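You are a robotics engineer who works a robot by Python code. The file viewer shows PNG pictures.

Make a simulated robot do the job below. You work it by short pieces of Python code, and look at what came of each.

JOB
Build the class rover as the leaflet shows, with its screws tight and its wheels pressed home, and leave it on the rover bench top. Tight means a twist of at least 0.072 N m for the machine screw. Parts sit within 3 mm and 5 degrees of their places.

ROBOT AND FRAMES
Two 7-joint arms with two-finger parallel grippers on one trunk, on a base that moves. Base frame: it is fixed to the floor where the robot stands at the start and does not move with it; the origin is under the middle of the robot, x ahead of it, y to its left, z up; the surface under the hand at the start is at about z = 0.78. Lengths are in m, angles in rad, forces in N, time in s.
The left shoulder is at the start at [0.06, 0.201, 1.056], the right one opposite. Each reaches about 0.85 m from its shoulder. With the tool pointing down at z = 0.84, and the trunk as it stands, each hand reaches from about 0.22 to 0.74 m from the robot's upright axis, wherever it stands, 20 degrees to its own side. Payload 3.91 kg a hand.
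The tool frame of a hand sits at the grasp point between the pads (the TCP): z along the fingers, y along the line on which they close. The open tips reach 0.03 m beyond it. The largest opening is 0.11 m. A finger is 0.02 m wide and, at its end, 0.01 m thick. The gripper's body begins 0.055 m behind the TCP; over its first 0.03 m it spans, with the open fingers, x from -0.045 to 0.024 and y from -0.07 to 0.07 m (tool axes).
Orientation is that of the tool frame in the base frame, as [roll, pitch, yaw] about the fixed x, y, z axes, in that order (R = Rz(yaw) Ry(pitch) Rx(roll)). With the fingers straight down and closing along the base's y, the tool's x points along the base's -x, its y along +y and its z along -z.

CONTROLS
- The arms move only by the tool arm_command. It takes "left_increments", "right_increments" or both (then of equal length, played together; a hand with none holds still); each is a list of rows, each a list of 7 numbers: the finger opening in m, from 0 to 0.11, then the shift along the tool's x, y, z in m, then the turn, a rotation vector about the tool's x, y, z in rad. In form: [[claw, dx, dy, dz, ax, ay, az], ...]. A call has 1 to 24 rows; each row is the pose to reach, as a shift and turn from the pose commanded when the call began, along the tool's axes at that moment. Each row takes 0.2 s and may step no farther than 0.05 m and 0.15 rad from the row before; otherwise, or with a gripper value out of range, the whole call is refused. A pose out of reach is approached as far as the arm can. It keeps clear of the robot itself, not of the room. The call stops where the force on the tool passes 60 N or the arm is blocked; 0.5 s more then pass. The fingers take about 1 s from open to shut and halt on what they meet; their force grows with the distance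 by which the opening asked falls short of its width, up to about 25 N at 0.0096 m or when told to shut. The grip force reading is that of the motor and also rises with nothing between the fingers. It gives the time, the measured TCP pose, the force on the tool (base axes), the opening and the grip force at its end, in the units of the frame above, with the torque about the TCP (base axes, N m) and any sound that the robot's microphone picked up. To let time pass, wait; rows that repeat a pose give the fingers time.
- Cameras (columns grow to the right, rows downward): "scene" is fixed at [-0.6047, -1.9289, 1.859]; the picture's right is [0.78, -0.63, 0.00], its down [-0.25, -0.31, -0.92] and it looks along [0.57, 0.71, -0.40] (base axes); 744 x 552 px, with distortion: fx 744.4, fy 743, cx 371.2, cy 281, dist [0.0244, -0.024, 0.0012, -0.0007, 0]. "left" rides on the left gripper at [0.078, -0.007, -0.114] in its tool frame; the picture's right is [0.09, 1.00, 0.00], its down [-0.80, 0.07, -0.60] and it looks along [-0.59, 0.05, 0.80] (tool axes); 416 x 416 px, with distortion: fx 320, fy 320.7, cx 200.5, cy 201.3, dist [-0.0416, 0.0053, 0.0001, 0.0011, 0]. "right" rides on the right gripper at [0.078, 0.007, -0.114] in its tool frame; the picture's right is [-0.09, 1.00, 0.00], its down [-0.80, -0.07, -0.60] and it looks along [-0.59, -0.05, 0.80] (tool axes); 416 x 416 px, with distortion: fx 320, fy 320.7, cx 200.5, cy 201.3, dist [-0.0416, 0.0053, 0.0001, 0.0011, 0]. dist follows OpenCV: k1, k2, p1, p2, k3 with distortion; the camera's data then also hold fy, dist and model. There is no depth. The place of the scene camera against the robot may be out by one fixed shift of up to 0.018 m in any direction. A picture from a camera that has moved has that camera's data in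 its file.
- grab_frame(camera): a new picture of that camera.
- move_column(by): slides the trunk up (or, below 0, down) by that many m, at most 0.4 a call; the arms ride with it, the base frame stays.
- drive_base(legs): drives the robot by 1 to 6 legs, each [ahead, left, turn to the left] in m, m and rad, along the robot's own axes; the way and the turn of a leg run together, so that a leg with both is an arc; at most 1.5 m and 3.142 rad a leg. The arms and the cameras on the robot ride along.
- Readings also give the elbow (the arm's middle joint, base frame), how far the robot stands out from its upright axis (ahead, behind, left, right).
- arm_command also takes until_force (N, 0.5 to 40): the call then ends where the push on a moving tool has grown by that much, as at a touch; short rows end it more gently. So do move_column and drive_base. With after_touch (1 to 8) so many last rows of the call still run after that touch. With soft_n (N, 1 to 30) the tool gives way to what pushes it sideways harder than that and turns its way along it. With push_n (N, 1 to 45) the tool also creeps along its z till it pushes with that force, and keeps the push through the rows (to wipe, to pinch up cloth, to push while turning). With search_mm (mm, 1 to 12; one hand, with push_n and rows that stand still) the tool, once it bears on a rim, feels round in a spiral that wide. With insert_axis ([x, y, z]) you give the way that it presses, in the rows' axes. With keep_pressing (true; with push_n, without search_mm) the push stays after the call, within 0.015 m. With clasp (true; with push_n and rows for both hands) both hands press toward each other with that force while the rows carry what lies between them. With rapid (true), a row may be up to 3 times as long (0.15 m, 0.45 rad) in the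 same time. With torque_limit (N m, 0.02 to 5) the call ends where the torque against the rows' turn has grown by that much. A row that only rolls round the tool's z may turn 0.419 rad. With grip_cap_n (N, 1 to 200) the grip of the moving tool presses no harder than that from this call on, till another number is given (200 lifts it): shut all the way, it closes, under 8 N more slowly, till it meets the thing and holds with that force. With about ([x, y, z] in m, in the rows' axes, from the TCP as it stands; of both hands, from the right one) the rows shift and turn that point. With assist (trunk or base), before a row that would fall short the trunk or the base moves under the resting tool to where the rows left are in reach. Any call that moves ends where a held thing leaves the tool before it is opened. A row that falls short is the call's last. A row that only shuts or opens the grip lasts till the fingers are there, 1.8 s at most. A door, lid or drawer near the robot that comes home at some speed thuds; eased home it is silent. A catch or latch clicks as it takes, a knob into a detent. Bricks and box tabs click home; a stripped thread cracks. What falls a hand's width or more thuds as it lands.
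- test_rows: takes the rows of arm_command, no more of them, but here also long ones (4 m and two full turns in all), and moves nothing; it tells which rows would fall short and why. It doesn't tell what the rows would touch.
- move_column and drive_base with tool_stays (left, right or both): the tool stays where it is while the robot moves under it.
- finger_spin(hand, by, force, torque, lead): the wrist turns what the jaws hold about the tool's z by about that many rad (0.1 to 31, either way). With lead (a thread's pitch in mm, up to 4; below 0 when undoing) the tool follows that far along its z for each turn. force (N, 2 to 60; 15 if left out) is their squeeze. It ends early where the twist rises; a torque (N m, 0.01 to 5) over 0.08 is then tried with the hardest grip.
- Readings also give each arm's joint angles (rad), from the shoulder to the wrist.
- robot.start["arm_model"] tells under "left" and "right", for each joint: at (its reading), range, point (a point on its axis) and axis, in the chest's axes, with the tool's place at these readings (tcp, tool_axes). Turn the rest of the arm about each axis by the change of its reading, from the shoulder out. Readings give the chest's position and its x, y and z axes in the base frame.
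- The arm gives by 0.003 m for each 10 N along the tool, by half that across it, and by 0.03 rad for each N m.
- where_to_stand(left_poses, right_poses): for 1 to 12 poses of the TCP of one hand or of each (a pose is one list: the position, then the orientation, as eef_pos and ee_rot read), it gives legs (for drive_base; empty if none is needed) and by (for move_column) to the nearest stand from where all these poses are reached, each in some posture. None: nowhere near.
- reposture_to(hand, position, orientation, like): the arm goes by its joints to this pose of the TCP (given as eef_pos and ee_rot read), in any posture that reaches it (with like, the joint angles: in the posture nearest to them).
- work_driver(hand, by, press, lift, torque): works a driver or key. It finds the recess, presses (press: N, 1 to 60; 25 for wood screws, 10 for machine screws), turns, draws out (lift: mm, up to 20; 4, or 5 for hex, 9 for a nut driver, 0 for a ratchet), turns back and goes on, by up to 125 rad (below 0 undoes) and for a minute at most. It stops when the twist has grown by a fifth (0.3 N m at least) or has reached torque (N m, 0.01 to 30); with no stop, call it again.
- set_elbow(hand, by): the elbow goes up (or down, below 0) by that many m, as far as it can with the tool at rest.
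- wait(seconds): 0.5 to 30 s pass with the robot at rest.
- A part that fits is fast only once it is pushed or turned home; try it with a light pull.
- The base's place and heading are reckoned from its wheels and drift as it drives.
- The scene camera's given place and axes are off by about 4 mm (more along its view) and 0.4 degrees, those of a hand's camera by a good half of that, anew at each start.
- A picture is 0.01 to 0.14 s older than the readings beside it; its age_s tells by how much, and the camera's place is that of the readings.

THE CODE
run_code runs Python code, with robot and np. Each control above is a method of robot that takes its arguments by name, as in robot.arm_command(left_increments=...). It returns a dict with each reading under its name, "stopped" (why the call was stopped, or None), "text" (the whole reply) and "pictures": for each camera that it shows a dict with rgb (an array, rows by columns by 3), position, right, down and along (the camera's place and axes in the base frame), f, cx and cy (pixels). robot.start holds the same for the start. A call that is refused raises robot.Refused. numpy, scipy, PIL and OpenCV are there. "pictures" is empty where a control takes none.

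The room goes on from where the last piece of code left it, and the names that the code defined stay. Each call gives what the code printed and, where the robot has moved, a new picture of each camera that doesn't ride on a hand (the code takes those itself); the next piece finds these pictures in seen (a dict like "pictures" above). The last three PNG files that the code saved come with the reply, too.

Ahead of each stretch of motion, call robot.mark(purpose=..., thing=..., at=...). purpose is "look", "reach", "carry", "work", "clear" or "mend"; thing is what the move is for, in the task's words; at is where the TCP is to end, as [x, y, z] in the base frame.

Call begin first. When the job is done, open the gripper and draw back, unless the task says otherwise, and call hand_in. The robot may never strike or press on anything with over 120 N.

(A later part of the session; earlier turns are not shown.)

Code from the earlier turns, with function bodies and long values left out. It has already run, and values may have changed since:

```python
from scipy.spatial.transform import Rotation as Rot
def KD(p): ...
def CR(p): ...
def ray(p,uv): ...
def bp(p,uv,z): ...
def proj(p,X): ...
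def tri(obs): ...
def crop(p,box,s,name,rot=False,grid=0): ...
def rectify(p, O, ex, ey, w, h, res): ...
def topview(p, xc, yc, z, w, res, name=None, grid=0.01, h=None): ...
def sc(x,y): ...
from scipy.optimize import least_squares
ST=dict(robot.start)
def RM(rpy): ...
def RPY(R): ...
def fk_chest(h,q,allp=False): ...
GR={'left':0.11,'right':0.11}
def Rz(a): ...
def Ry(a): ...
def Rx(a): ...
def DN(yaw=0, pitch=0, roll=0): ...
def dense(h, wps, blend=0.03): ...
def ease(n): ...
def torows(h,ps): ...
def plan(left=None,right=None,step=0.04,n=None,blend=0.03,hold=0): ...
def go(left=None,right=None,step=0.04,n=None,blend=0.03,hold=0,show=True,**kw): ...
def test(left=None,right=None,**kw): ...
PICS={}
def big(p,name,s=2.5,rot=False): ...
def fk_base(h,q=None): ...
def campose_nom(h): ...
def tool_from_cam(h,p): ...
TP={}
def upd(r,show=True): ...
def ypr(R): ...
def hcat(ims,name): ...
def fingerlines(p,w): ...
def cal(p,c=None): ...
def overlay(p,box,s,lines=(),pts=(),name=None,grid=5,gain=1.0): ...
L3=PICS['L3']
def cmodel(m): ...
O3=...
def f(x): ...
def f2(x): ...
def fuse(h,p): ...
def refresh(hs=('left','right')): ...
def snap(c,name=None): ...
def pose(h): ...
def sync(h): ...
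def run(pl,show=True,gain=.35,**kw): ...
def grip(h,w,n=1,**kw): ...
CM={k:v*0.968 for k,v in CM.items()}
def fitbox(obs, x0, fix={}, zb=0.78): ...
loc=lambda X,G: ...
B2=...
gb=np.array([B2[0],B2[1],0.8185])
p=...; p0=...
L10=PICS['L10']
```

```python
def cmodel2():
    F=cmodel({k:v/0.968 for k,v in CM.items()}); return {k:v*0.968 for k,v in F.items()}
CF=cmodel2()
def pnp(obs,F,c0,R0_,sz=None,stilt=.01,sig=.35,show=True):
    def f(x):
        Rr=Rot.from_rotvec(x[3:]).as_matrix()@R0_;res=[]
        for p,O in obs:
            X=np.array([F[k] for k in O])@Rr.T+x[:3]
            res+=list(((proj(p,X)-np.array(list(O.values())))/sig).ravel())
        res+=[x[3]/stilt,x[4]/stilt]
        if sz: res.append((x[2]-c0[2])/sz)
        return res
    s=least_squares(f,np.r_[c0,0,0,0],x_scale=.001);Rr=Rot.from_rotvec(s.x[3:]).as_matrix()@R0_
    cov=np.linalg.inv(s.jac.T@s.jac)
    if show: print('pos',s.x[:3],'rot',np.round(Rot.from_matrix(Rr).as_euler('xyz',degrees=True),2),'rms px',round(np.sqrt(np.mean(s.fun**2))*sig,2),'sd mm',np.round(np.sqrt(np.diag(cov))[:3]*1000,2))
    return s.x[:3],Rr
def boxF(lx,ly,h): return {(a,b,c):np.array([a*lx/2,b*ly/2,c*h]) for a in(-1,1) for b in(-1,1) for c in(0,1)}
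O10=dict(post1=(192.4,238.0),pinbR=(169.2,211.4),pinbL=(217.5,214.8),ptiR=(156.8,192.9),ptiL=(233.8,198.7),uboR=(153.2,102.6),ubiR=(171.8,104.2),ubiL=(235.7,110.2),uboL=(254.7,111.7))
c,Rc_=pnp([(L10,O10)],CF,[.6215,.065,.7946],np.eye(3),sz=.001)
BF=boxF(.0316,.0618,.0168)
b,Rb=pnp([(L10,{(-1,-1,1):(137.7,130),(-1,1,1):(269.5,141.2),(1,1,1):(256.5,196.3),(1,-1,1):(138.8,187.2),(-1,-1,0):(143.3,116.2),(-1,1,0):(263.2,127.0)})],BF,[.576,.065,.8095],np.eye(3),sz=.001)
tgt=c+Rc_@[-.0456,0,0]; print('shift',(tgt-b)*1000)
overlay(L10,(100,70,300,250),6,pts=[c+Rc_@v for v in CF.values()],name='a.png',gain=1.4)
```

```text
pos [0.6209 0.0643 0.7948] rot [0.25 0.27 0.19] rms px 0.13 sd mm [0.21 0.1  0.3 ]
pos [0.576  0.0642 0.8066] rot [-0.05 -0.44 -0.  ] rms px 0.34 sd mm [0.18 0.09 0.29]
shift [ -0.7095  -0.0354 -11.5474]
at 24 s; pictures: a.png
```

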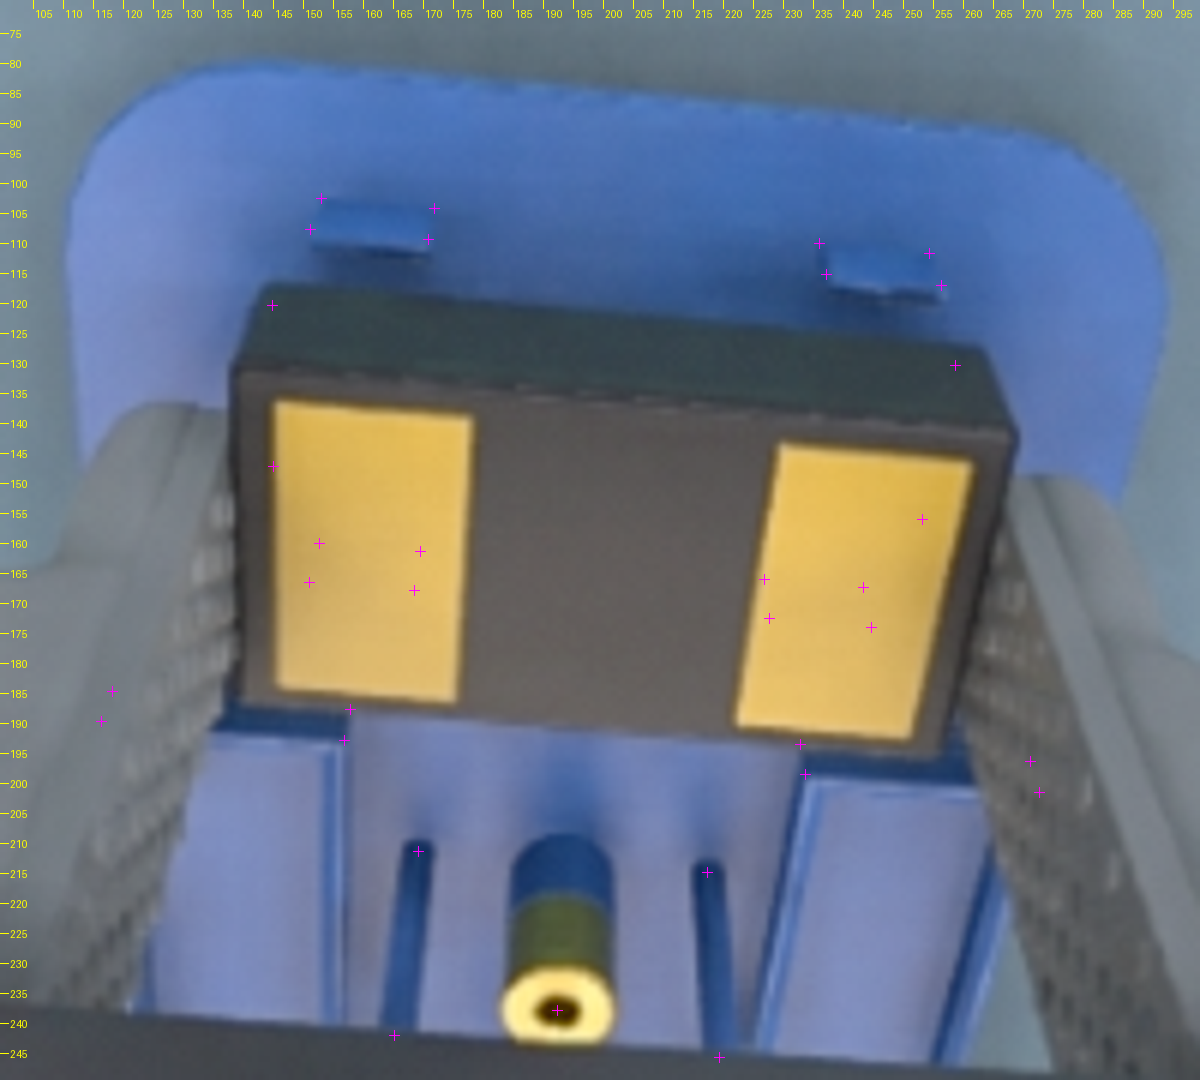

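```python
def rel(h,d,R=None,g=None):
    p,Q=pose(h); return (p+np.array(d,float),Q if R is None else R,g)
def line(h,d,n,g=None):
    p,Q=pose(h); g=GR[h] if g is None else g
    return {h:[(p+np.array(d,float)*(i+1)/n,Q,g) for i in range(n)]}
robot.mark(purpose='carry',thing='battery',at=[0.576,0.064,0.8325])
run(line('left',[0,0,-.018],8),until_force=5)
p=snap('left','L11');big(p,'l.png',3)
```

```text
t 25.6 stopped: stopped in row 5 (left hand): the force on the tool changed by as much as was asked; the commanded pose now lies on the row's line, as far along as the tool got
  left [0.5759 0.0644 0.8417] ypr [-0.12 -0.08  0.2 ] F [0.4, 0.0, -1.8] M [-0.02, -0.01, 0.01] w 0.0613 gf 24.4
  right [ 0.5798 -0.1697  0.8888] ypr [89.96  0.14 -0.09] F [0.1, 0.0, -0.1] M [-0.02, -0.01, -0.03] w 0.0629 gf 25.3
  > stopped in row 5 (left hand): the force on the tool changed by as much as was asked; the commanded pose now lies on the row's line, as far along as the tool got
  err left [-0.1 -0.4 11.9] [ 0.13  0.06 -0.27]
at 26 s; pictures: scene, l.png
```

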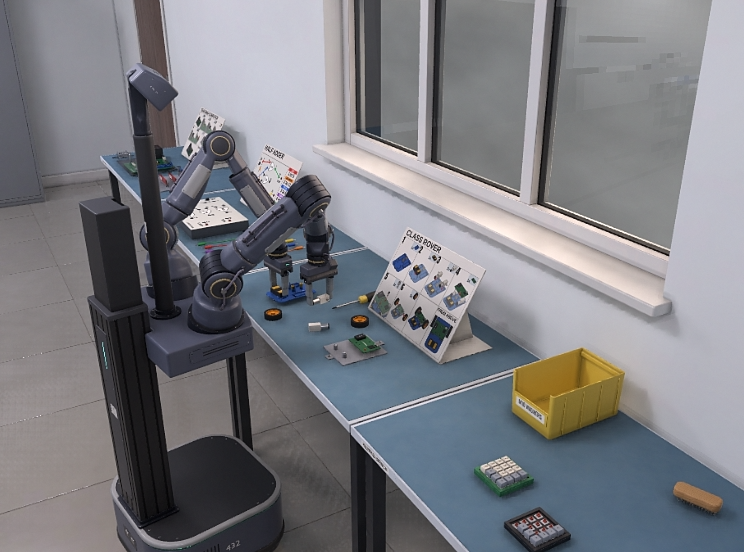

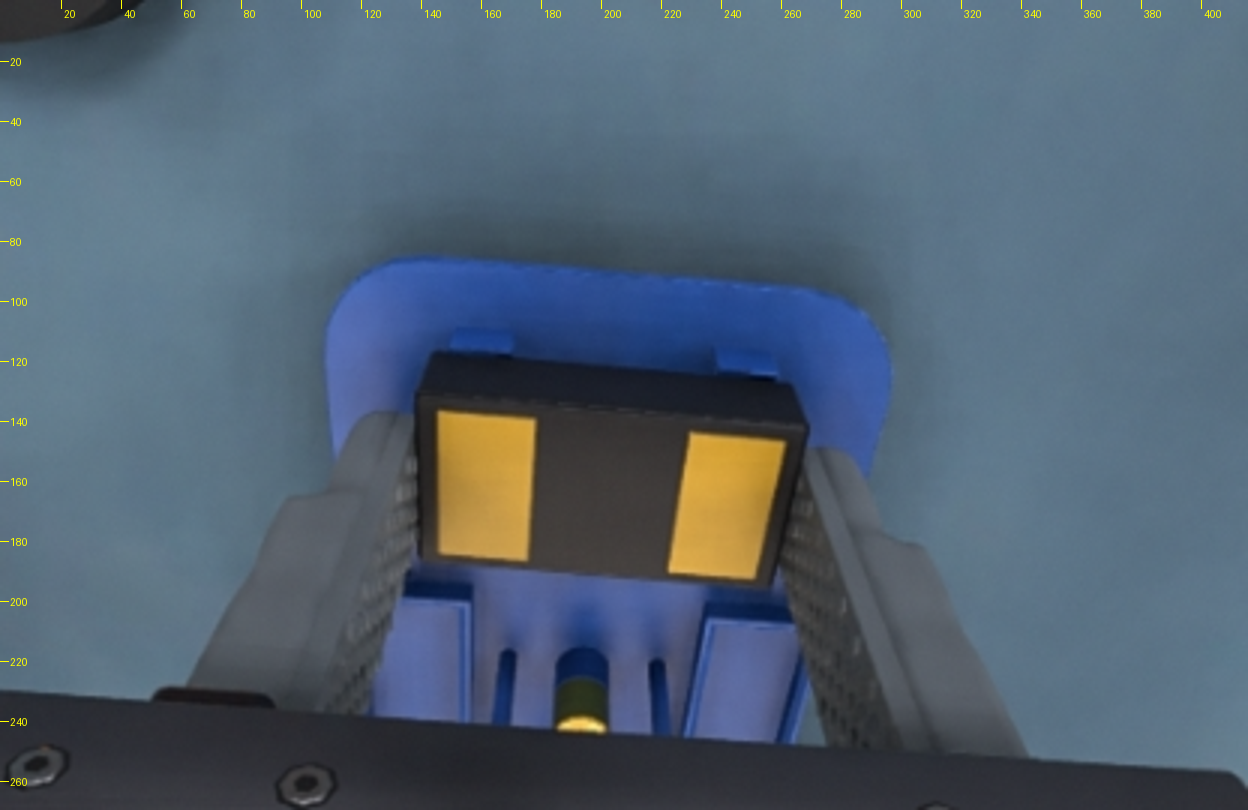

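```python
L11=PICS['L11']
overlay(L11,(132,100,275,145),10,name='a.png',gain=1.7)
overlay(L11,(125,180,275,250),10,name='b.png',gain=1.3)
# thickness of the tabs from the close view
pr=pnp([(L3,O3)],CF,[.772,.078,.795],Rz(-.03))
lc=lambda uv,z:((bp(L3,uv,pr[0][2]+z)-pr[0])@pr[1])*1000
for n,uv,z in(('front tab top outer',(155.5,19),CM['ht']),('front tab top inner',(155.5,23.8),CM['ht']),('L front inner',(279,36.8),CM['ht']),('rear tab top inner',(155,112.5),CM['ht']),('rear tab top outer',(154.5,118.3),CM['ht']),('side R top inner',(130.7,68),CM['ht']),('side R top outer',(125,68),CM['ht']),('side L top inner',(292.3,84),CM['ht']),('side L outer',(298,85),CM['ht']),('pocket R top inner front',(126,153.3),CM['hw']),('pocket R inner wall',(146.7,190),CM['hw']),('pocket R outer wall',(106.2,190),CM['hw'])): print(n,lc(uv,z))
```

```text
pos [0.7703 0.0769 0.7943] rot [-0.06  0.99 -1.88] rms px 0.29 sd mm [0.04 0.04 0.1 ]
front tab top outer [-63.8891 -22.3086   6.2742]
front tab top inner [-62.3565 -22.2868   6.3008]
L front inner [-62.2169  22.5185   6.3471]
rear tab top inner [-29.3711 -22.0946   6.8717]
rear tab top outer [-26.827  -22.2804   6.9155]
side R top inner [-46.325  -31.5942   6.569 ]
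side R top outer [-46.1427 -33.7849   6.57  ]
side L top inner [-46.056   31.6162   6.6356]
side L outer [-45.8983  33.9598   6.6407]
pocket R top inner front [ -8.1009 -35.3816   5.3003]
pocket R inner wall [ 11.3874 -26.0954   5.6466]
pocket R outer wall [ 13.2367 -46.1441   5.6589]
at 26 s; pictures: a.png, b.png
```

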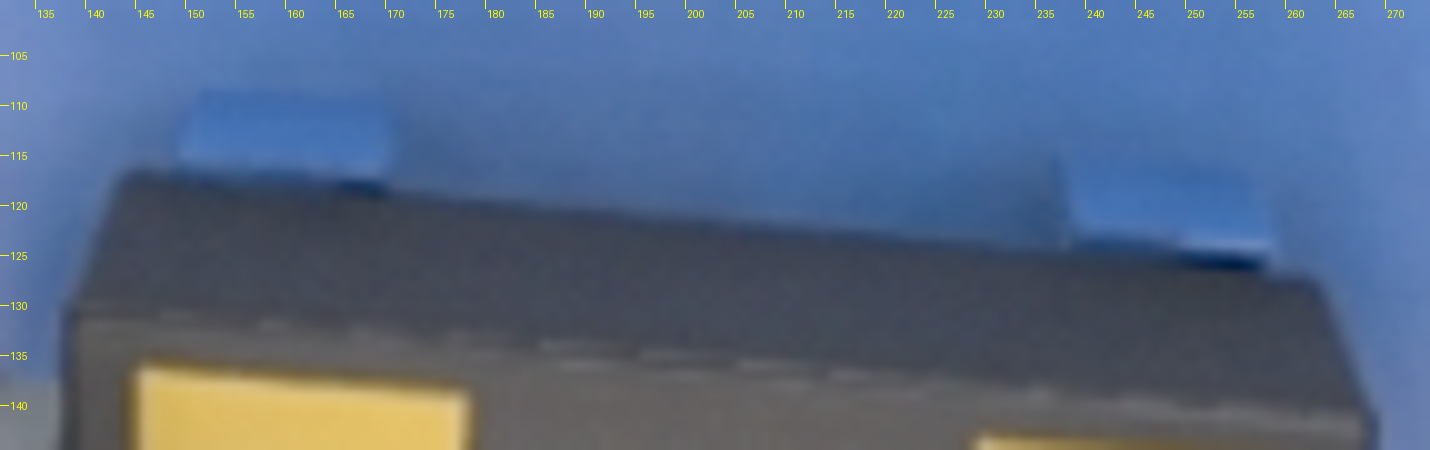

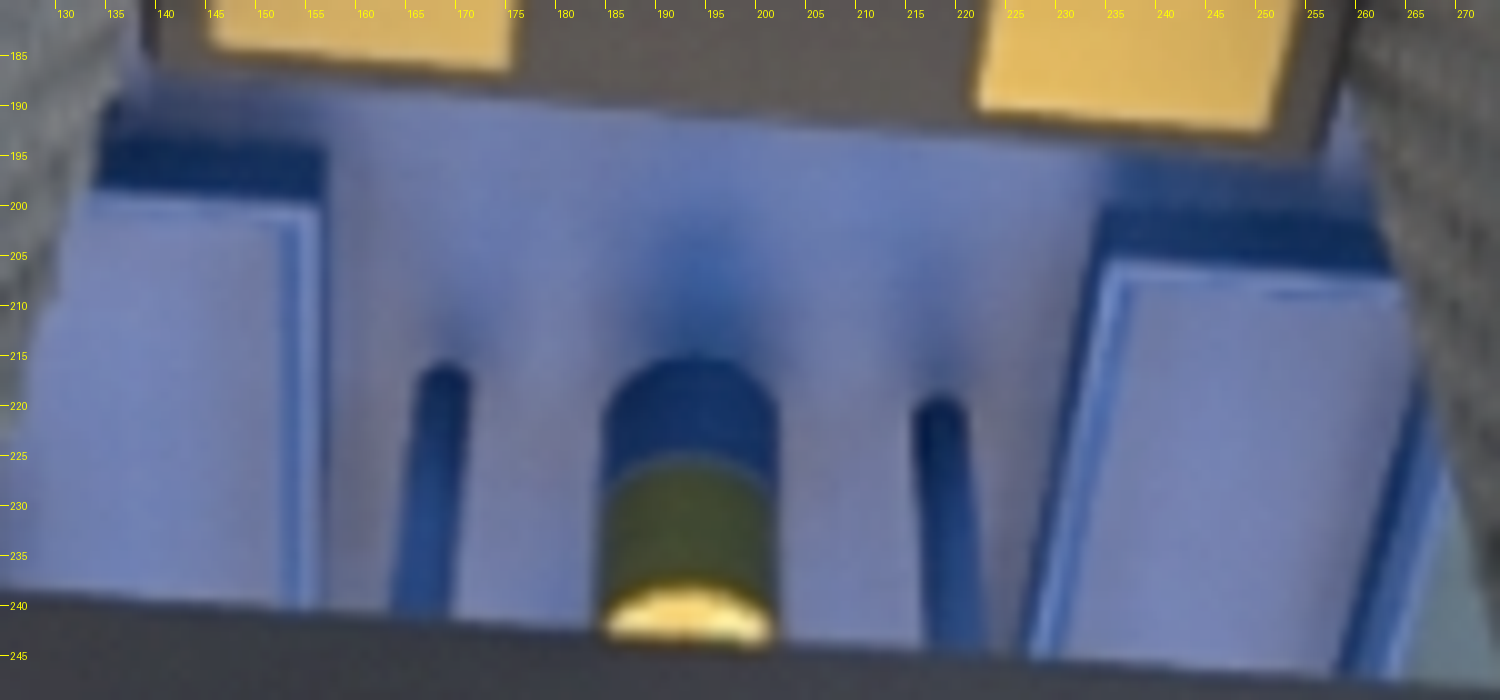

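```python
O11=dict(pinbR=(169,218),pinbL=(218.5,221.3),ptiR=(156.5,199.6),ptiL=(235,205.3),pbiR=(157.2,194.3),pbiL=(234.3,200),uboR=(151.3,108.3),ubiR=(170.8,110),ubiL=(237,115.5),uboL=(256.8,117.2))
c,Rc_=pnp([(L11,O11)],CF,[.6209,.0643,.7946],np.eye(3),sz=.001)
def bpl(p,uv,c,R,z):
    d=ray(p,uv)[0]@R;o=(p['position']-c)@R;return o+d*(z-o[2])/d[2]
for z in(.006,.0074,.009,.011):
    print(z,[bpl(L11,uv,c,Rc_,z)*1000 for uv in((143.3,116.2),(263.2,127.0))],[bpl(L11,uv,c,Rc_,z+.0165)*1000 for uv in((138.8,187.2),(256.5,196.3))])
print(TP['left'][0]-c)
```

```text
pos [0.6211 0.0645 0.7955] rot [ 0.31  0.86 -0.05] rms px 0.2 sd mm [0.2  0.09 0.29]
0.006 [array([-62.1098, -30.381 ,   6.    ]), array([-61.6508,  30.2868,   6.    ])] [array([-30.4087, -30.8942,  22.5   ]), array([-30.0499,  30.6464,  22.5   ])]
0.0074 [array([-62.7058, -30.1643,   7.4   ]), array([-62.2511,  29.9447,   7.4   ])] [array([-31.4049, -30.6457,  23.9   ]), array([-31.0499,  30.259 ,  23.9   ])]
0.009 [array([-63.387 , -29.9165,   9.    ]), array([-62.9371,  29.5537,   9.    ])] [array([-32.5434, -30.3617,  25.5   ]), array([-32.1927,  29.8161,  25.5   ])]
0.011 [array([-64.2385, -29.6068,  11.    ]), array([-63.7946,  29.065 ,  11.    ])] [array([-33.9666, -30.0067,  27.5   ]), array([-33.6212,  29.2625,  27.5   ])]
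[-0.0452 -0.0001  0.0462]
at 26 s; pictures: none, as the robot has not moved
```

```python
robot.mark(purpose='work',thing='battery',at=[0.5767,0.0644,0.8335])
p0,Q=pose('left')
pl={'left':[(p0+[.0009,0,.0002],Q,.045)]+[(p0+[.0009,0,-.0015*(i+1)],Q,.045) for i in range(8)]}
run(pl,until_force=8)
p=snap('left','L12');overlay(p,(100,70,300,250),6,name='a.png',gain=1.5)
```

```text
t 27.3 stopped: stopped in row 6 (left hand): the force on the tool changed by as much as was asked; the commanded pose now lies on the row's line, as far along as the tool got
  left [0.5766 0.0649 0.8408] ypr [-0.06 -0.09  0.24] F [0.1, 1.6, -0.7] M [-0.03, -0.02, -0.01] w 0.0613 gf 24.9
  right [ 0.5798 -0.1697  0.8888] ypr [89.96  0.09 -0.09] F [-0.1, 0.1, -0.1] M [-0.01, 0.04, -0.01] w 0.0629 gf 25.4
  > stopped in row 6 (left hand): the force on the tool changed by as much as was asked; the commanded pose now lies on the row's line, as far along as the tool got
  err left [-0.2  0.5 11.1] [0.05 0.   0.07]
at 27 s; pictures: scene, a.png
```

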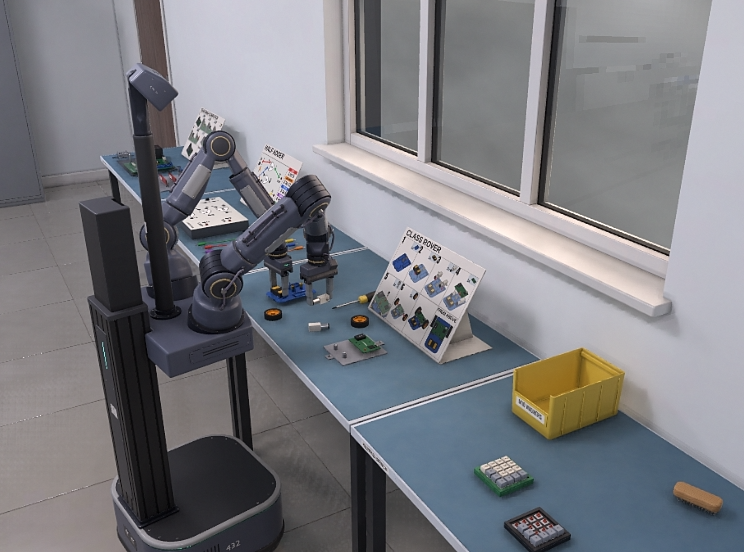

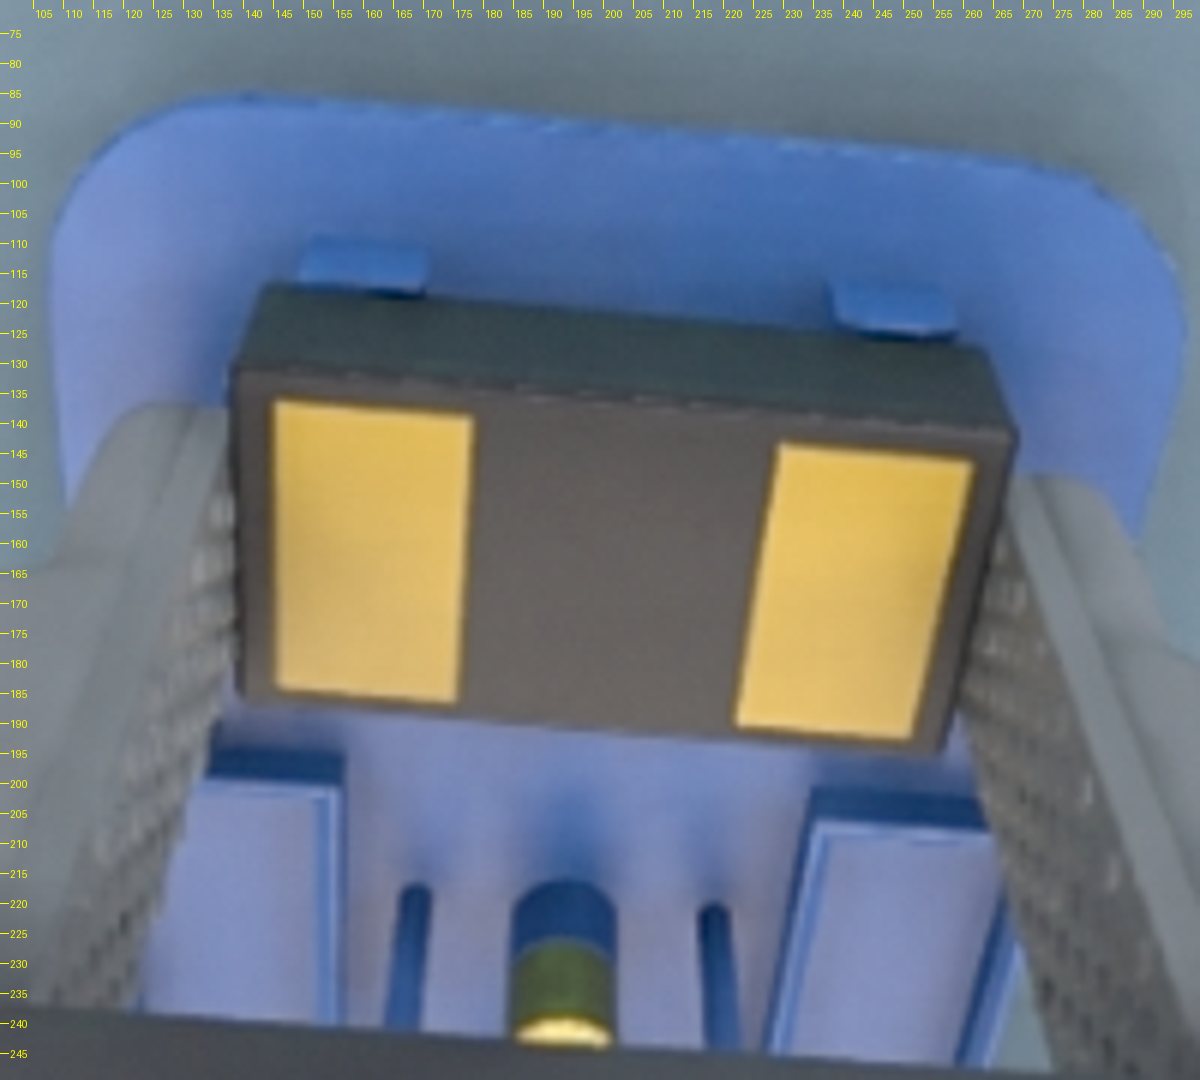

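```python
run(line('left',[0,0,0],8),push_n=20)
p=snap('left','L13');overlay(p,(100,70,300,250),6,name='a.png',gain=1.5)
```

```text
t 29.0 stopped: None
  left [0.5757 0.0643 0.8371] ypr [-0.08 -0.34  0.17] F [-1.2, 1.3, 18.2] M [0.02, 0.12, 0.02] w 0.0613 gf 25.0
  right [ 0.5795 -0.1697  0.8886] ypr [89.96  0.09 -0.09] F [-0.2, -0.5, 0.1] M [-0.02, -0.01, 0.0] w 0.0629 gf 25.2
  > heard: snap
  err left [-1.  -0.6 -3.7] [-0.07  0.25 -0.03]
at 29 s; pictures: scene, a.png
```

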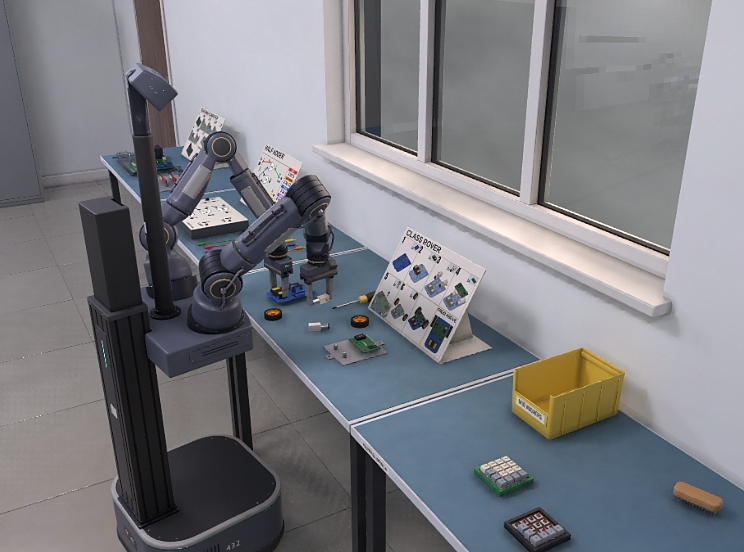

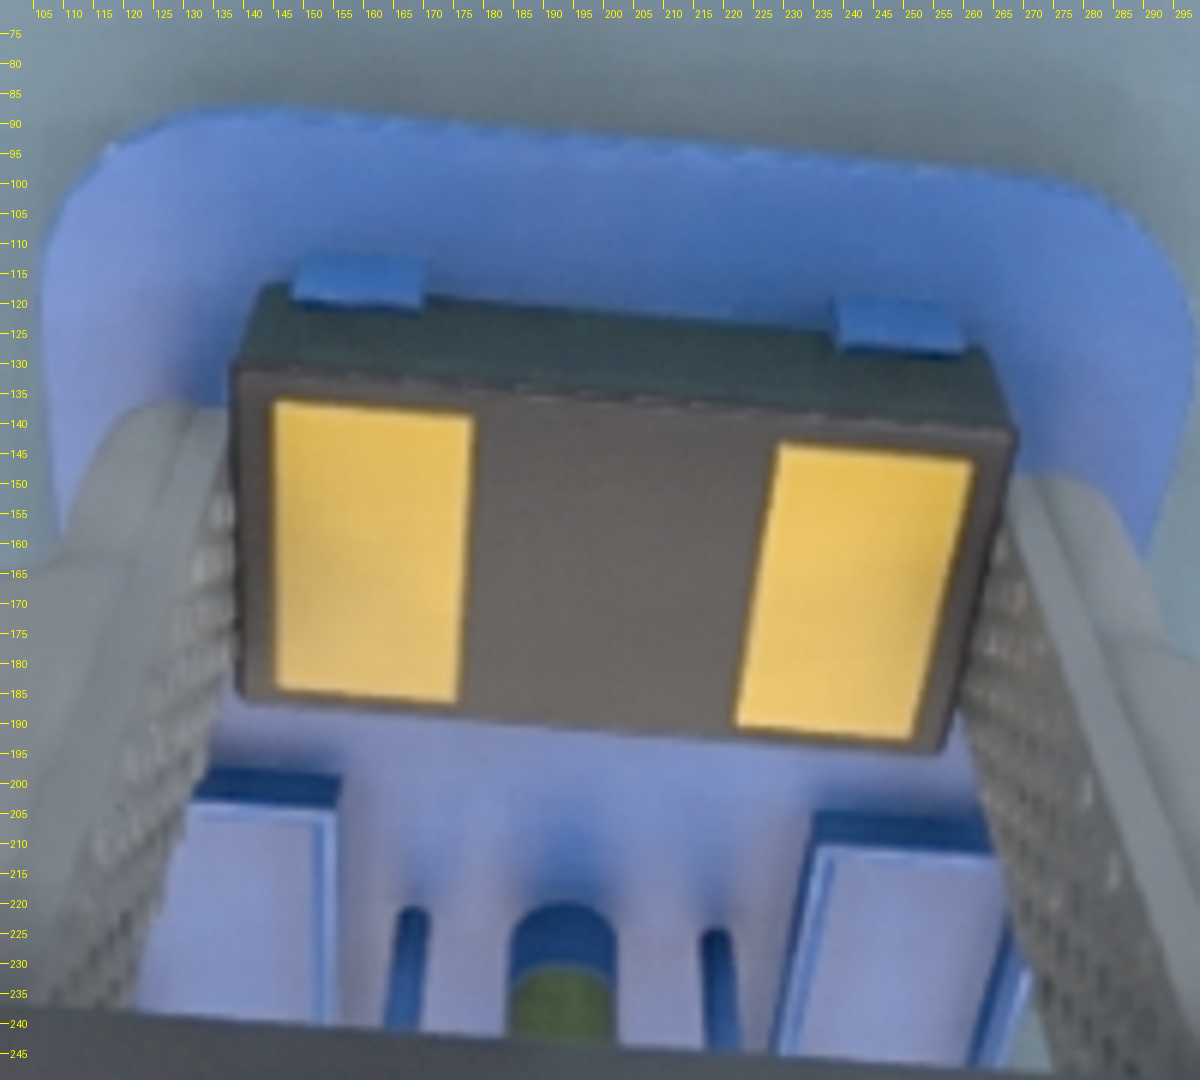

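```python
L13=PICS['L13']
overlay(L13,(132,100,275,145),10,name='a.png',gain=1.7)
overlay(L13,(125,180,275,250),10,name='b.png',gain=1.3)
O13=dict(pinbR=(168.4,222.4),pinbL=(218.8,226),ptiR=(155.6,203.9),ptiL=(235.4,209.8),pbiR=(156.4,198.5),pbiL=(234.8,204.4),uboR=(150.3,111),ubiR=(170.3,112.7),ubiL=(238,118.5),uboL=(258,120.2))
c,Rc_=pnp([(L13,O13)],CF,[.6209,.0643,.7946],np.eye(3),sz=.002)
for z in(0,.001,.002,.003):
    print(z,[bpl(L13,uv,c,Rc_,z)*1000 for uv in((143.3,116.2),(263.2,127.0))],[bpl(L13,uv,c,Rc_,z+.0165)*1000 for uv in((138.8,187.2),(256.5,196.3))])
print(robot.wait.__doc__)
```

```text
pos [0.6206 0.0644 0.7954] rot [ 0.38  0.75 -0.1 ] rms px 0.19 sd mm [0.2  0.09 0.29]
0 [array([-61.1052, -30.705 ,   0.    ]), array([-60.7768,  30.6639,   0.    ])] [array([-28.9233, -31.1475,  16.5   ]), array([-28.7274,  31.0976,  16.5   ])]
0.001 [array([-61.5237, -30.5495,   1.    ]), array([-61.1974,  30.4213,   1.    ])] [array([-29.6258, -30.9702,  17.5   ]), array([-29.4313,  30.8227,  17.5   ])]
0.002 [array([-61.9423, -30.394 ,   2.    ]), array([-61.6181,  30.1787,   2.    ])] [array([-30.3282, -30.7928,  18.5   ]), array([-30.1352,  30.5479,  18.5   ])]
0.003 [array([-62.3608, -30.2386,   3.    ]), array([-62.0388,  29.9361,   3.    ])] [array([-31.0307, -30.6155,  19.5   ]), array([-30.8391,  30.2731,  19.5   ])]
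None
at 29 s; pictures: a.png, b.png
```

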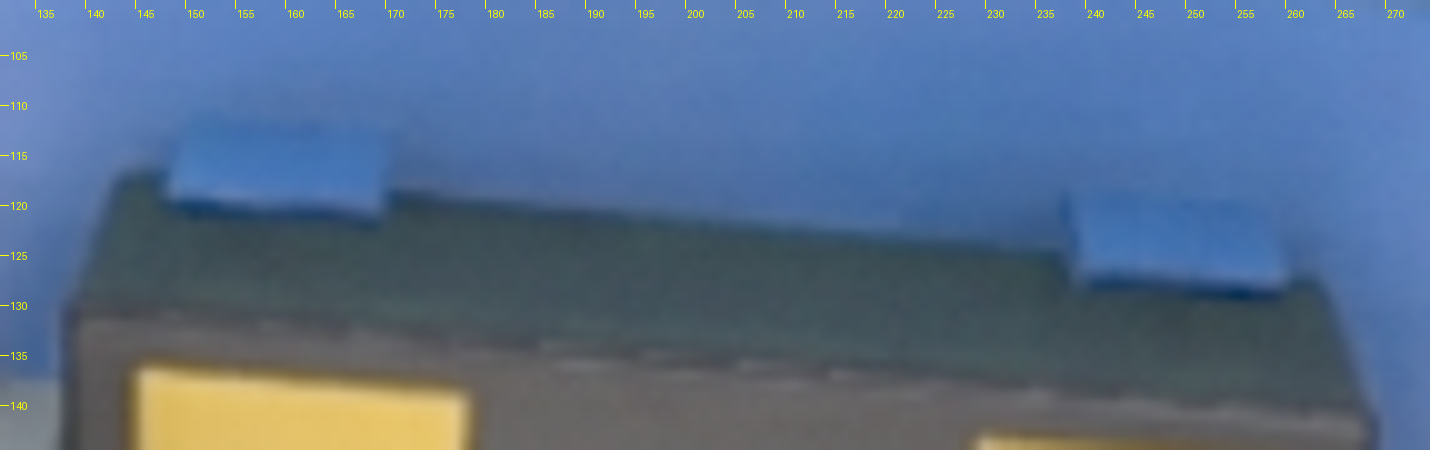

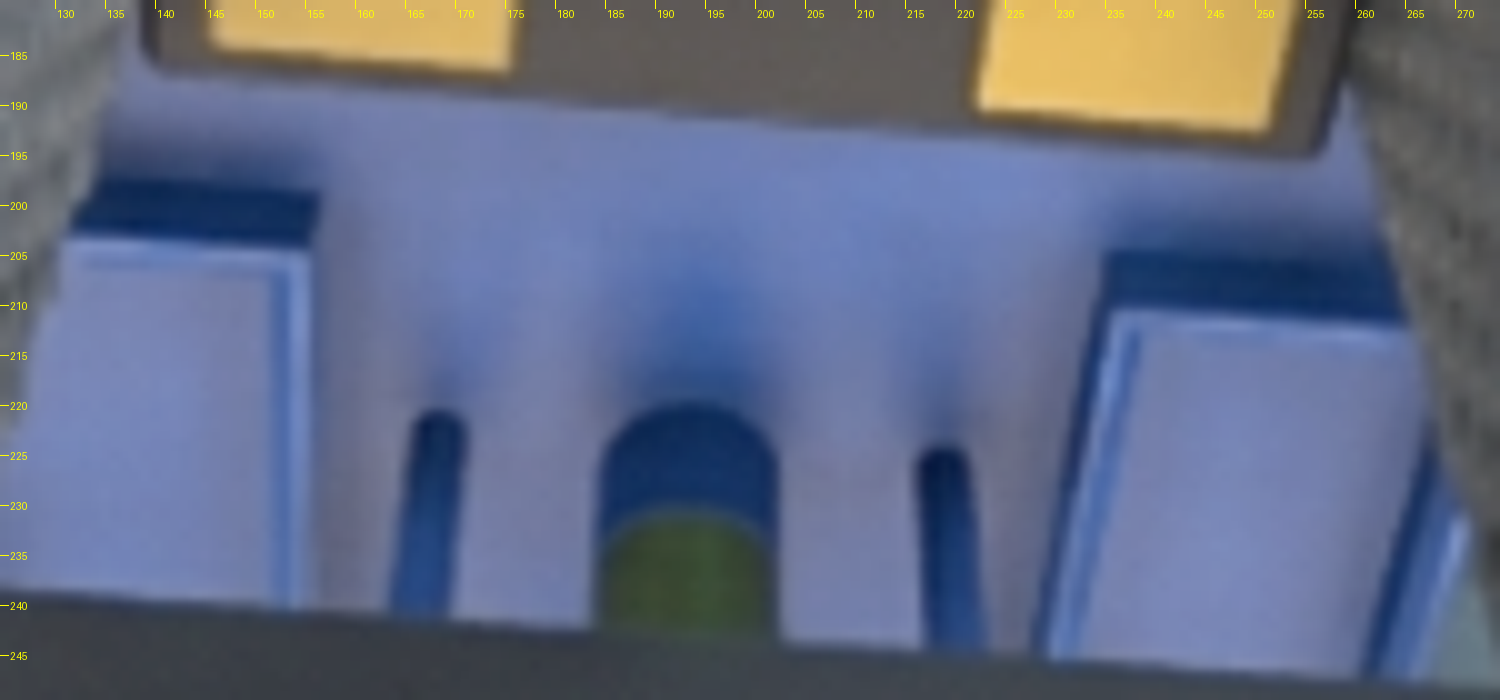

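```python
CH=(c,Rc_)
robot.mark(purpose='clear',thing='battery',at=[0.58,0.24,0.92])
p0,Q=pose('left')
run({'left':[(p0+[0,0,.0008],Q,.078)]*3})
PK=np.array([.0251,.0361,0])
g=c+Rc_@(PK*[1,-1,1])+[0,0,.037+.018]
print(g)
robot.mark(purpose='carry',thing='first motor',at=g.tolist())
wl=[(p0+[0,0,.05],),([0.58,0.24,0.92],DN(-35),.085)]
wr=[(pose('right')[0]+[.01,.02,0],),(g+[0,-.03,.035],),(g,)]
pl=plan(left=wl,right=wr,step=.035,blend=.025)
# delay the right hand by three rows
pl['right']=[(*pose('right'),GR['right'])]*3+pl['right']; pl['left']+= [pl['left'][-1]]*3
print([round(float(np.linalg.norm((a[0]-b[0])[:2])),3) for a,b in zip(pl['left'],pl['right'])])
run(pl)
p=snap('right','R6');big(p,'r.png',3)
```

```text
t 30.8 stopped: None
  left [0.5762 0.0658 0.8294] ypr [-0.14 -0.07 -0.08] F [-0.9, -0.2, -0.3] M [0.02, -0.02, -0.01] w 0.0782 gf 0.2
  right [ 0.5798 -0.1697  0.889 ] ypr [89.96  0.08 -0.1 ] F [-0.9, 0.5, -0.6] M [-0.02, -0.01, 0.0] w 0.0629 gf 25.3
  err left [ 0.5  1.5 -8.6] [-0.25 -0.27 -0.06]
[0.6456 0.0282 0.8498]
[0.235, 0.235, 0.245, 0.265, 0.277, 0.279, 0.282, 0.281, 0.271, 0.253, 0.235, 0.225, 0.222]
t 34.3 stopped: None
  left [0.5796 0.2389 0.9205] ypr [-34.65   0.12   0.27] F [-0.2, 0.0, 0.2] M [0.0, 0.01, 0.02] w 0.0839 gf 0.0
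  right [0.6452 0.028  0.8498] ypr [89.98  0.05 -0.13] F [-0.5, -0.2, -0.3] M [0.02, 0.0, -0.01] w 0.0629 gf 25.2
  err left [-0.4 -1.1  0.5] [ 0.16 -0.25  0.35]
  err right [-0.4 -0.3  0.1] [-0.01 -0.09 -0.03]
at 34 s; pictures: scene, r.png
```

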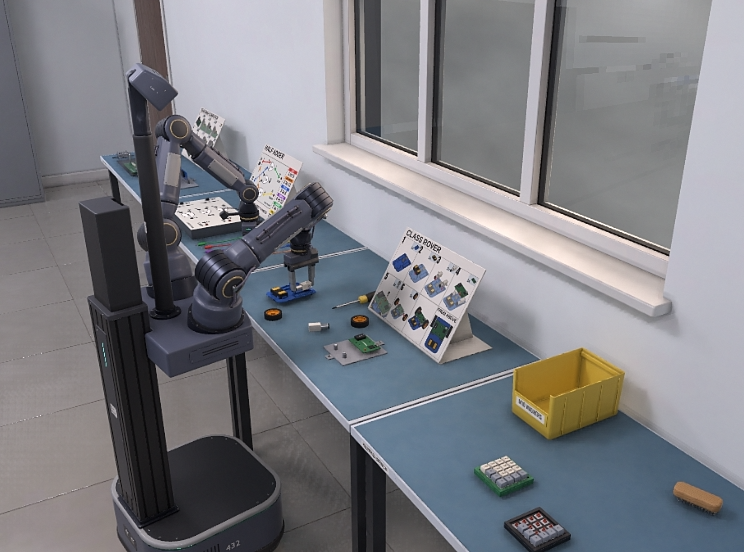

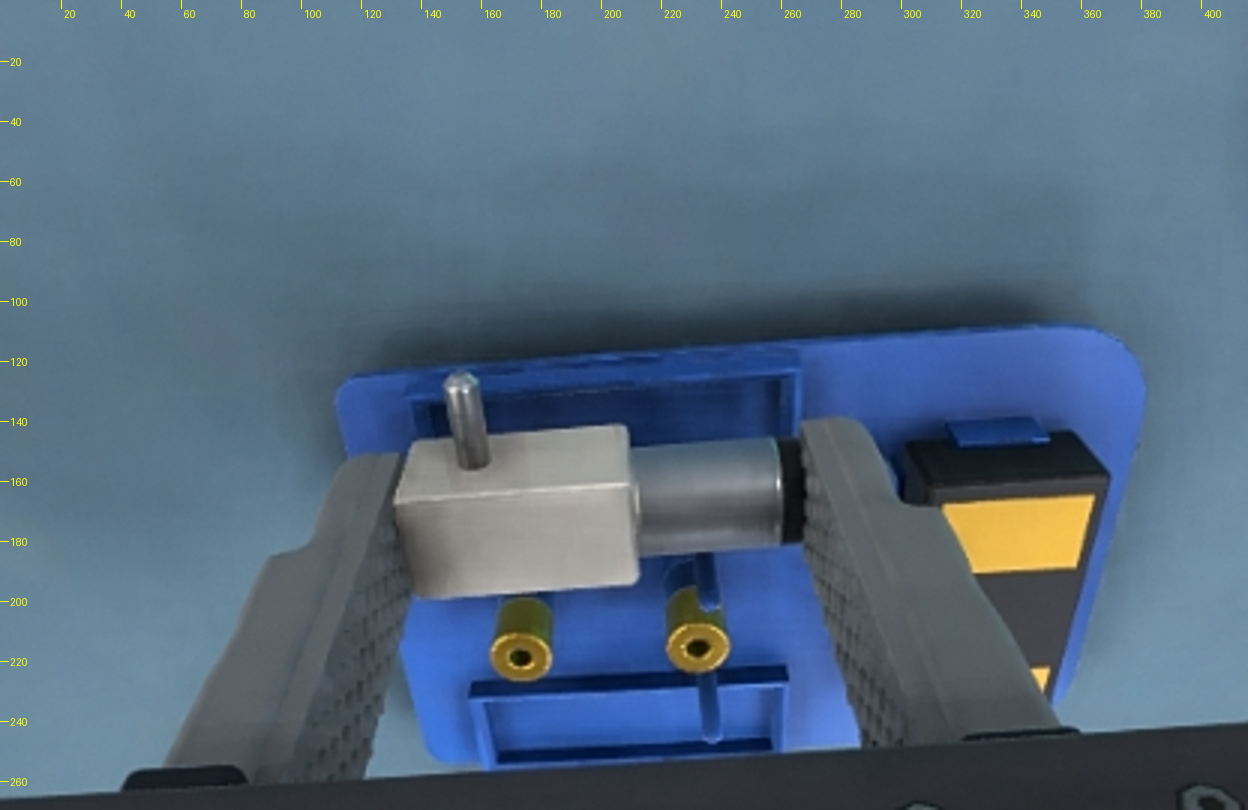

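```python
R6=PICS['R6']
overlay(R6,(125,108,280,205),9.5,name='a.png',gain=1.5,pts=[c+Rc_@v for v in CF.values()])
overlay(R6,(140,180,280,260),10,name='b.png',gain=1.3,pts=[c+Rc_@v for v in CF.values()])
```

```text
at 34 s; pictures: a.png, b.png
```

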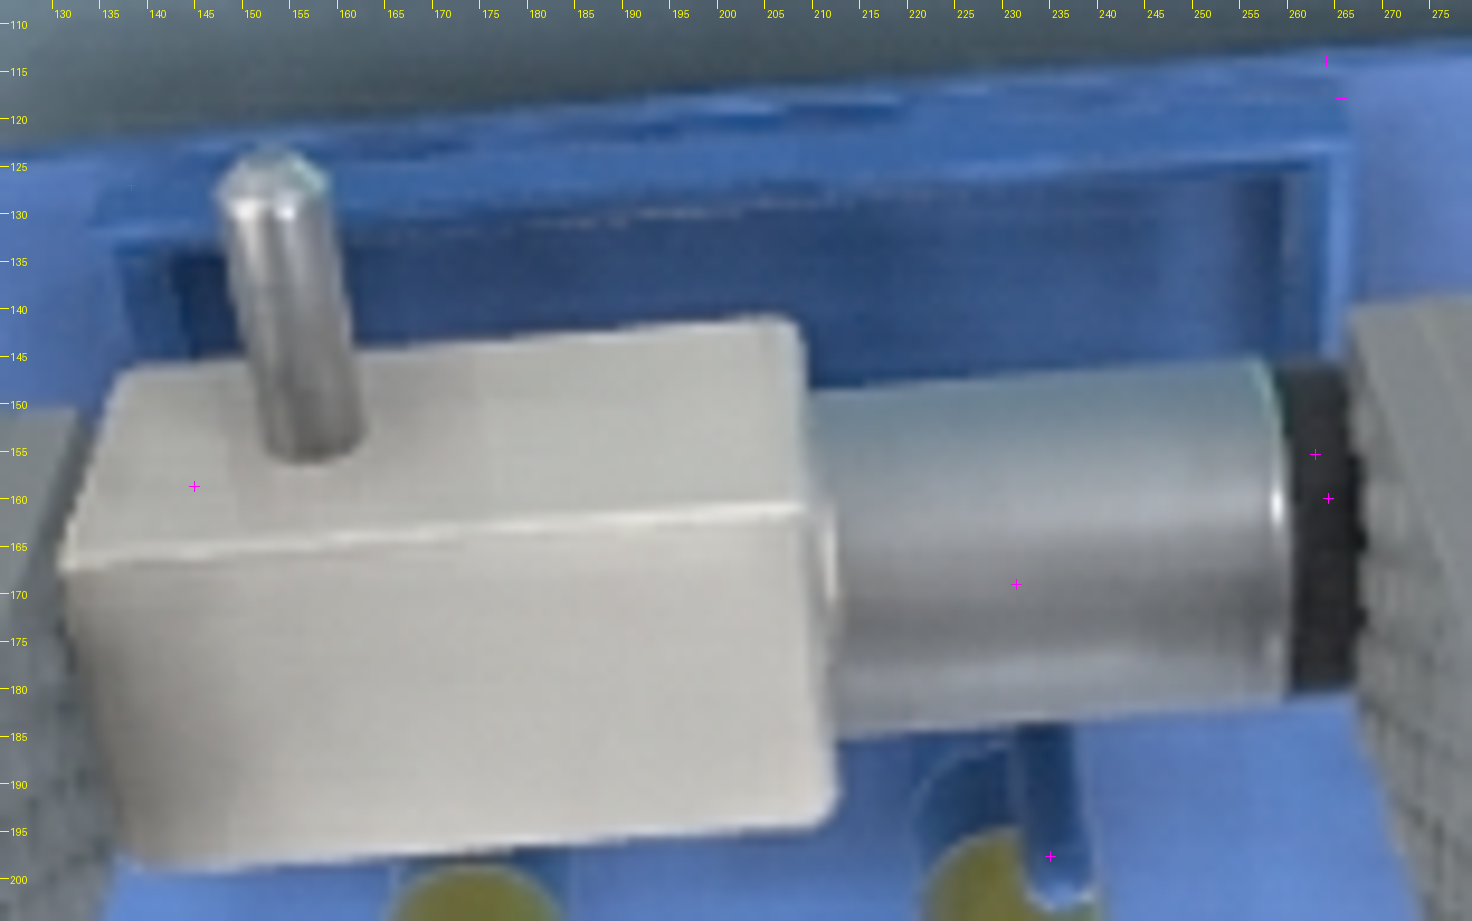

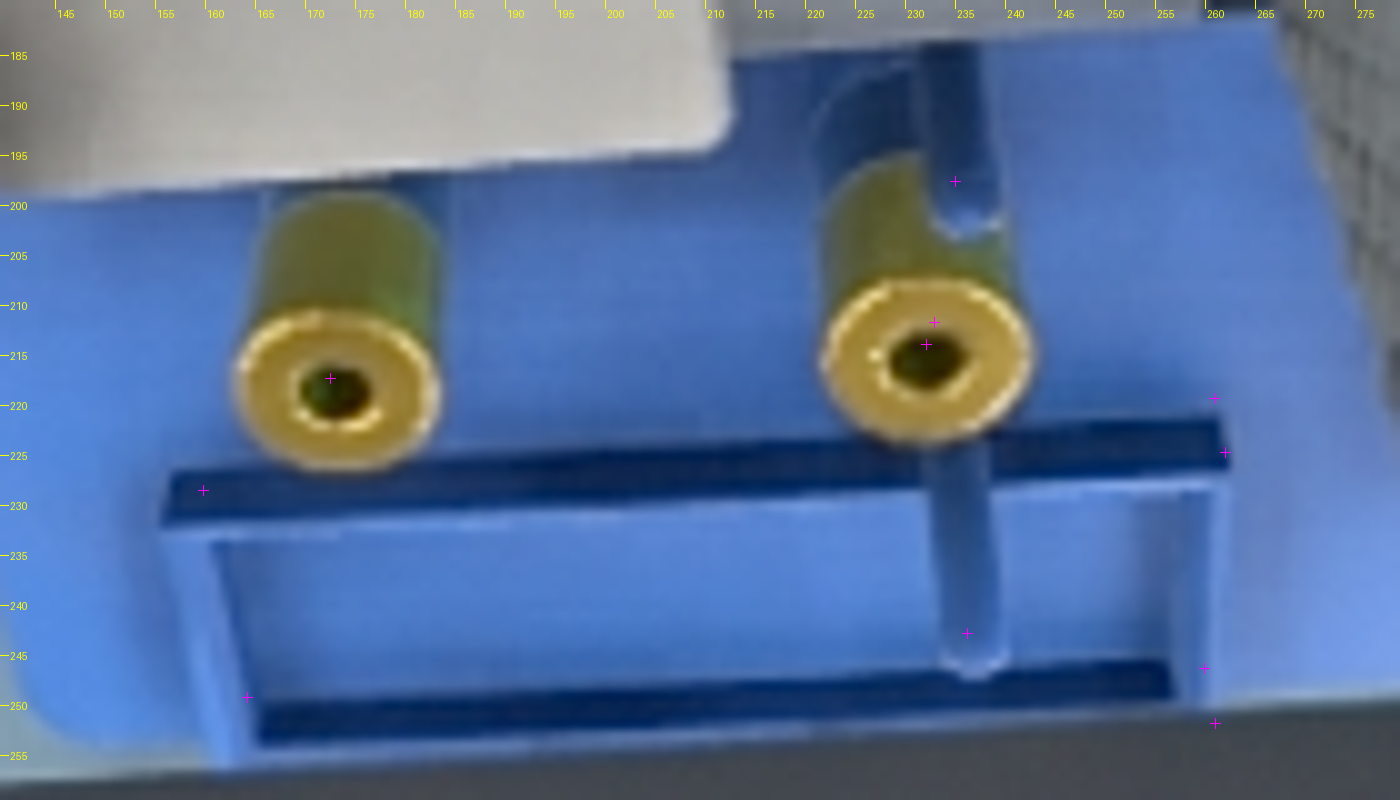

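```python
O6=dict(post1=(232.2,215.5),post2=(173.1,218.7),pbiL=(261.4,221),ptiL=(262.4,226.3),ptoR=(266.7,122),pintR=(236.1,200.3),pintL=(236.8,245))
c,Rc_=pnp([(R6,O6)],CF,CH[0],CH[1],sz=.002,stilt=.005)
print([bpl(R6,uv,c,Rc_,z)*1000 for uv,z in(((156.7,226.6),0),((155.4,232.2),CM['hw']),((134,131),CM['hw']))])
print('inner',[bpl(R6,uv,c,Rc_,z)*1000 for uv,z in(((165,249.7),0),((256.5,245.3),0),((200,130.3),CM['hw']))])
MF=boxF(.0186,.036,.0211)
oM={(-1,-1,1):(130.8,167),(-1,1,1):(209.8,160.8),(1,1,1):(213,194.4),(1,-1,1):(137.8,199.5),(-1,-1,0):(137.2,146.2),(-1,1,0):(208.3,140.3)}
m,Rm=pnp([(R6,oM)],MF,[.659,.028,.8128],Rz(np.pi/2),sz=.002)
print((m-c)@Rc_*1000, 'tcp',(TP['right'][0]-c)@Rc_*1000)
print('cap',(bpl(R6,(268.3,163),m,Rm,.01055))*1000)
```

```text
pos [0.6202 0.0665 0.7947] rot [ 0.18  0.98 -0.46] rms px 0.34 sd mm [0.1  0.33 0.4 ]
[array([60.3827, 24.0911,  0.    ]), array([60.5754, 24.2561,  5.4743]), array([ 60.2825, -48.1242,   5.4743])]
inner [array([57.9429, 46.2512,  0.    ]), array([-7.5679, 45.8592,  0.    ]), array([ 25.0106, -45.9135,   5.4743])]
pos [0.6587 0.0299 0.8117] rot [-0.77 -0.28 89.57] rms px 0.36 sd mm [0.14 0.26 0.43]
[ 38.5461 -36.2757  17.8452] tcp [ 24.3635 -38.1903  55.7139]
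cap [ 0.2787 46.3697 10.55  ]
at 34 s; pictures: none, as the robot has not moved
```

```python
CH=(c,Rc_)
robot.mark(purpose='carry',thing='first motor',at=[0.6457,0.0282,0.832])
p0,Q=pose('right')
pl={'right':[(p0+[.0004,.0002,-d],Q,.045) for d in(.004,.008,.011,.0135,.016,.018,.020,.022,.024)]}
run(pl,until_force=6)
p=snap('right','R7');overlay(p,(110,100,300,260),6,name='a.png',gain=1.4)
```

```text
t 36.5 stopped: stopped in row 8 (right hand): the force on the tool changed by as much as was asked; the commanded pose now lies on the row's line, as far along as the tool got
  left [0.5798 0.239  0.9207] ypr [-34.65   0.14   0.28] F [-0.2, 0.0, -0.3] M [0.0, 0.01, 0.05] w 0.0839 gf 0.1
  right [0.646  0.0279 0.8331] ypr [90.02  0.06 -0.07] F [-0.1, -0.7, 0.6] M [-0.02, 0.06, 0.0] w 0.0629 gf 24.8
  > stopped in row 8 (right hand): the force on the tool changed by as much as was asked; the commanded pose now lies on the row's line, as far along as the tool got
  err right [ 0.1 -0.4  7.3] [0.   0.   0.01]
at 36 s; pictures: scene, a.png
```

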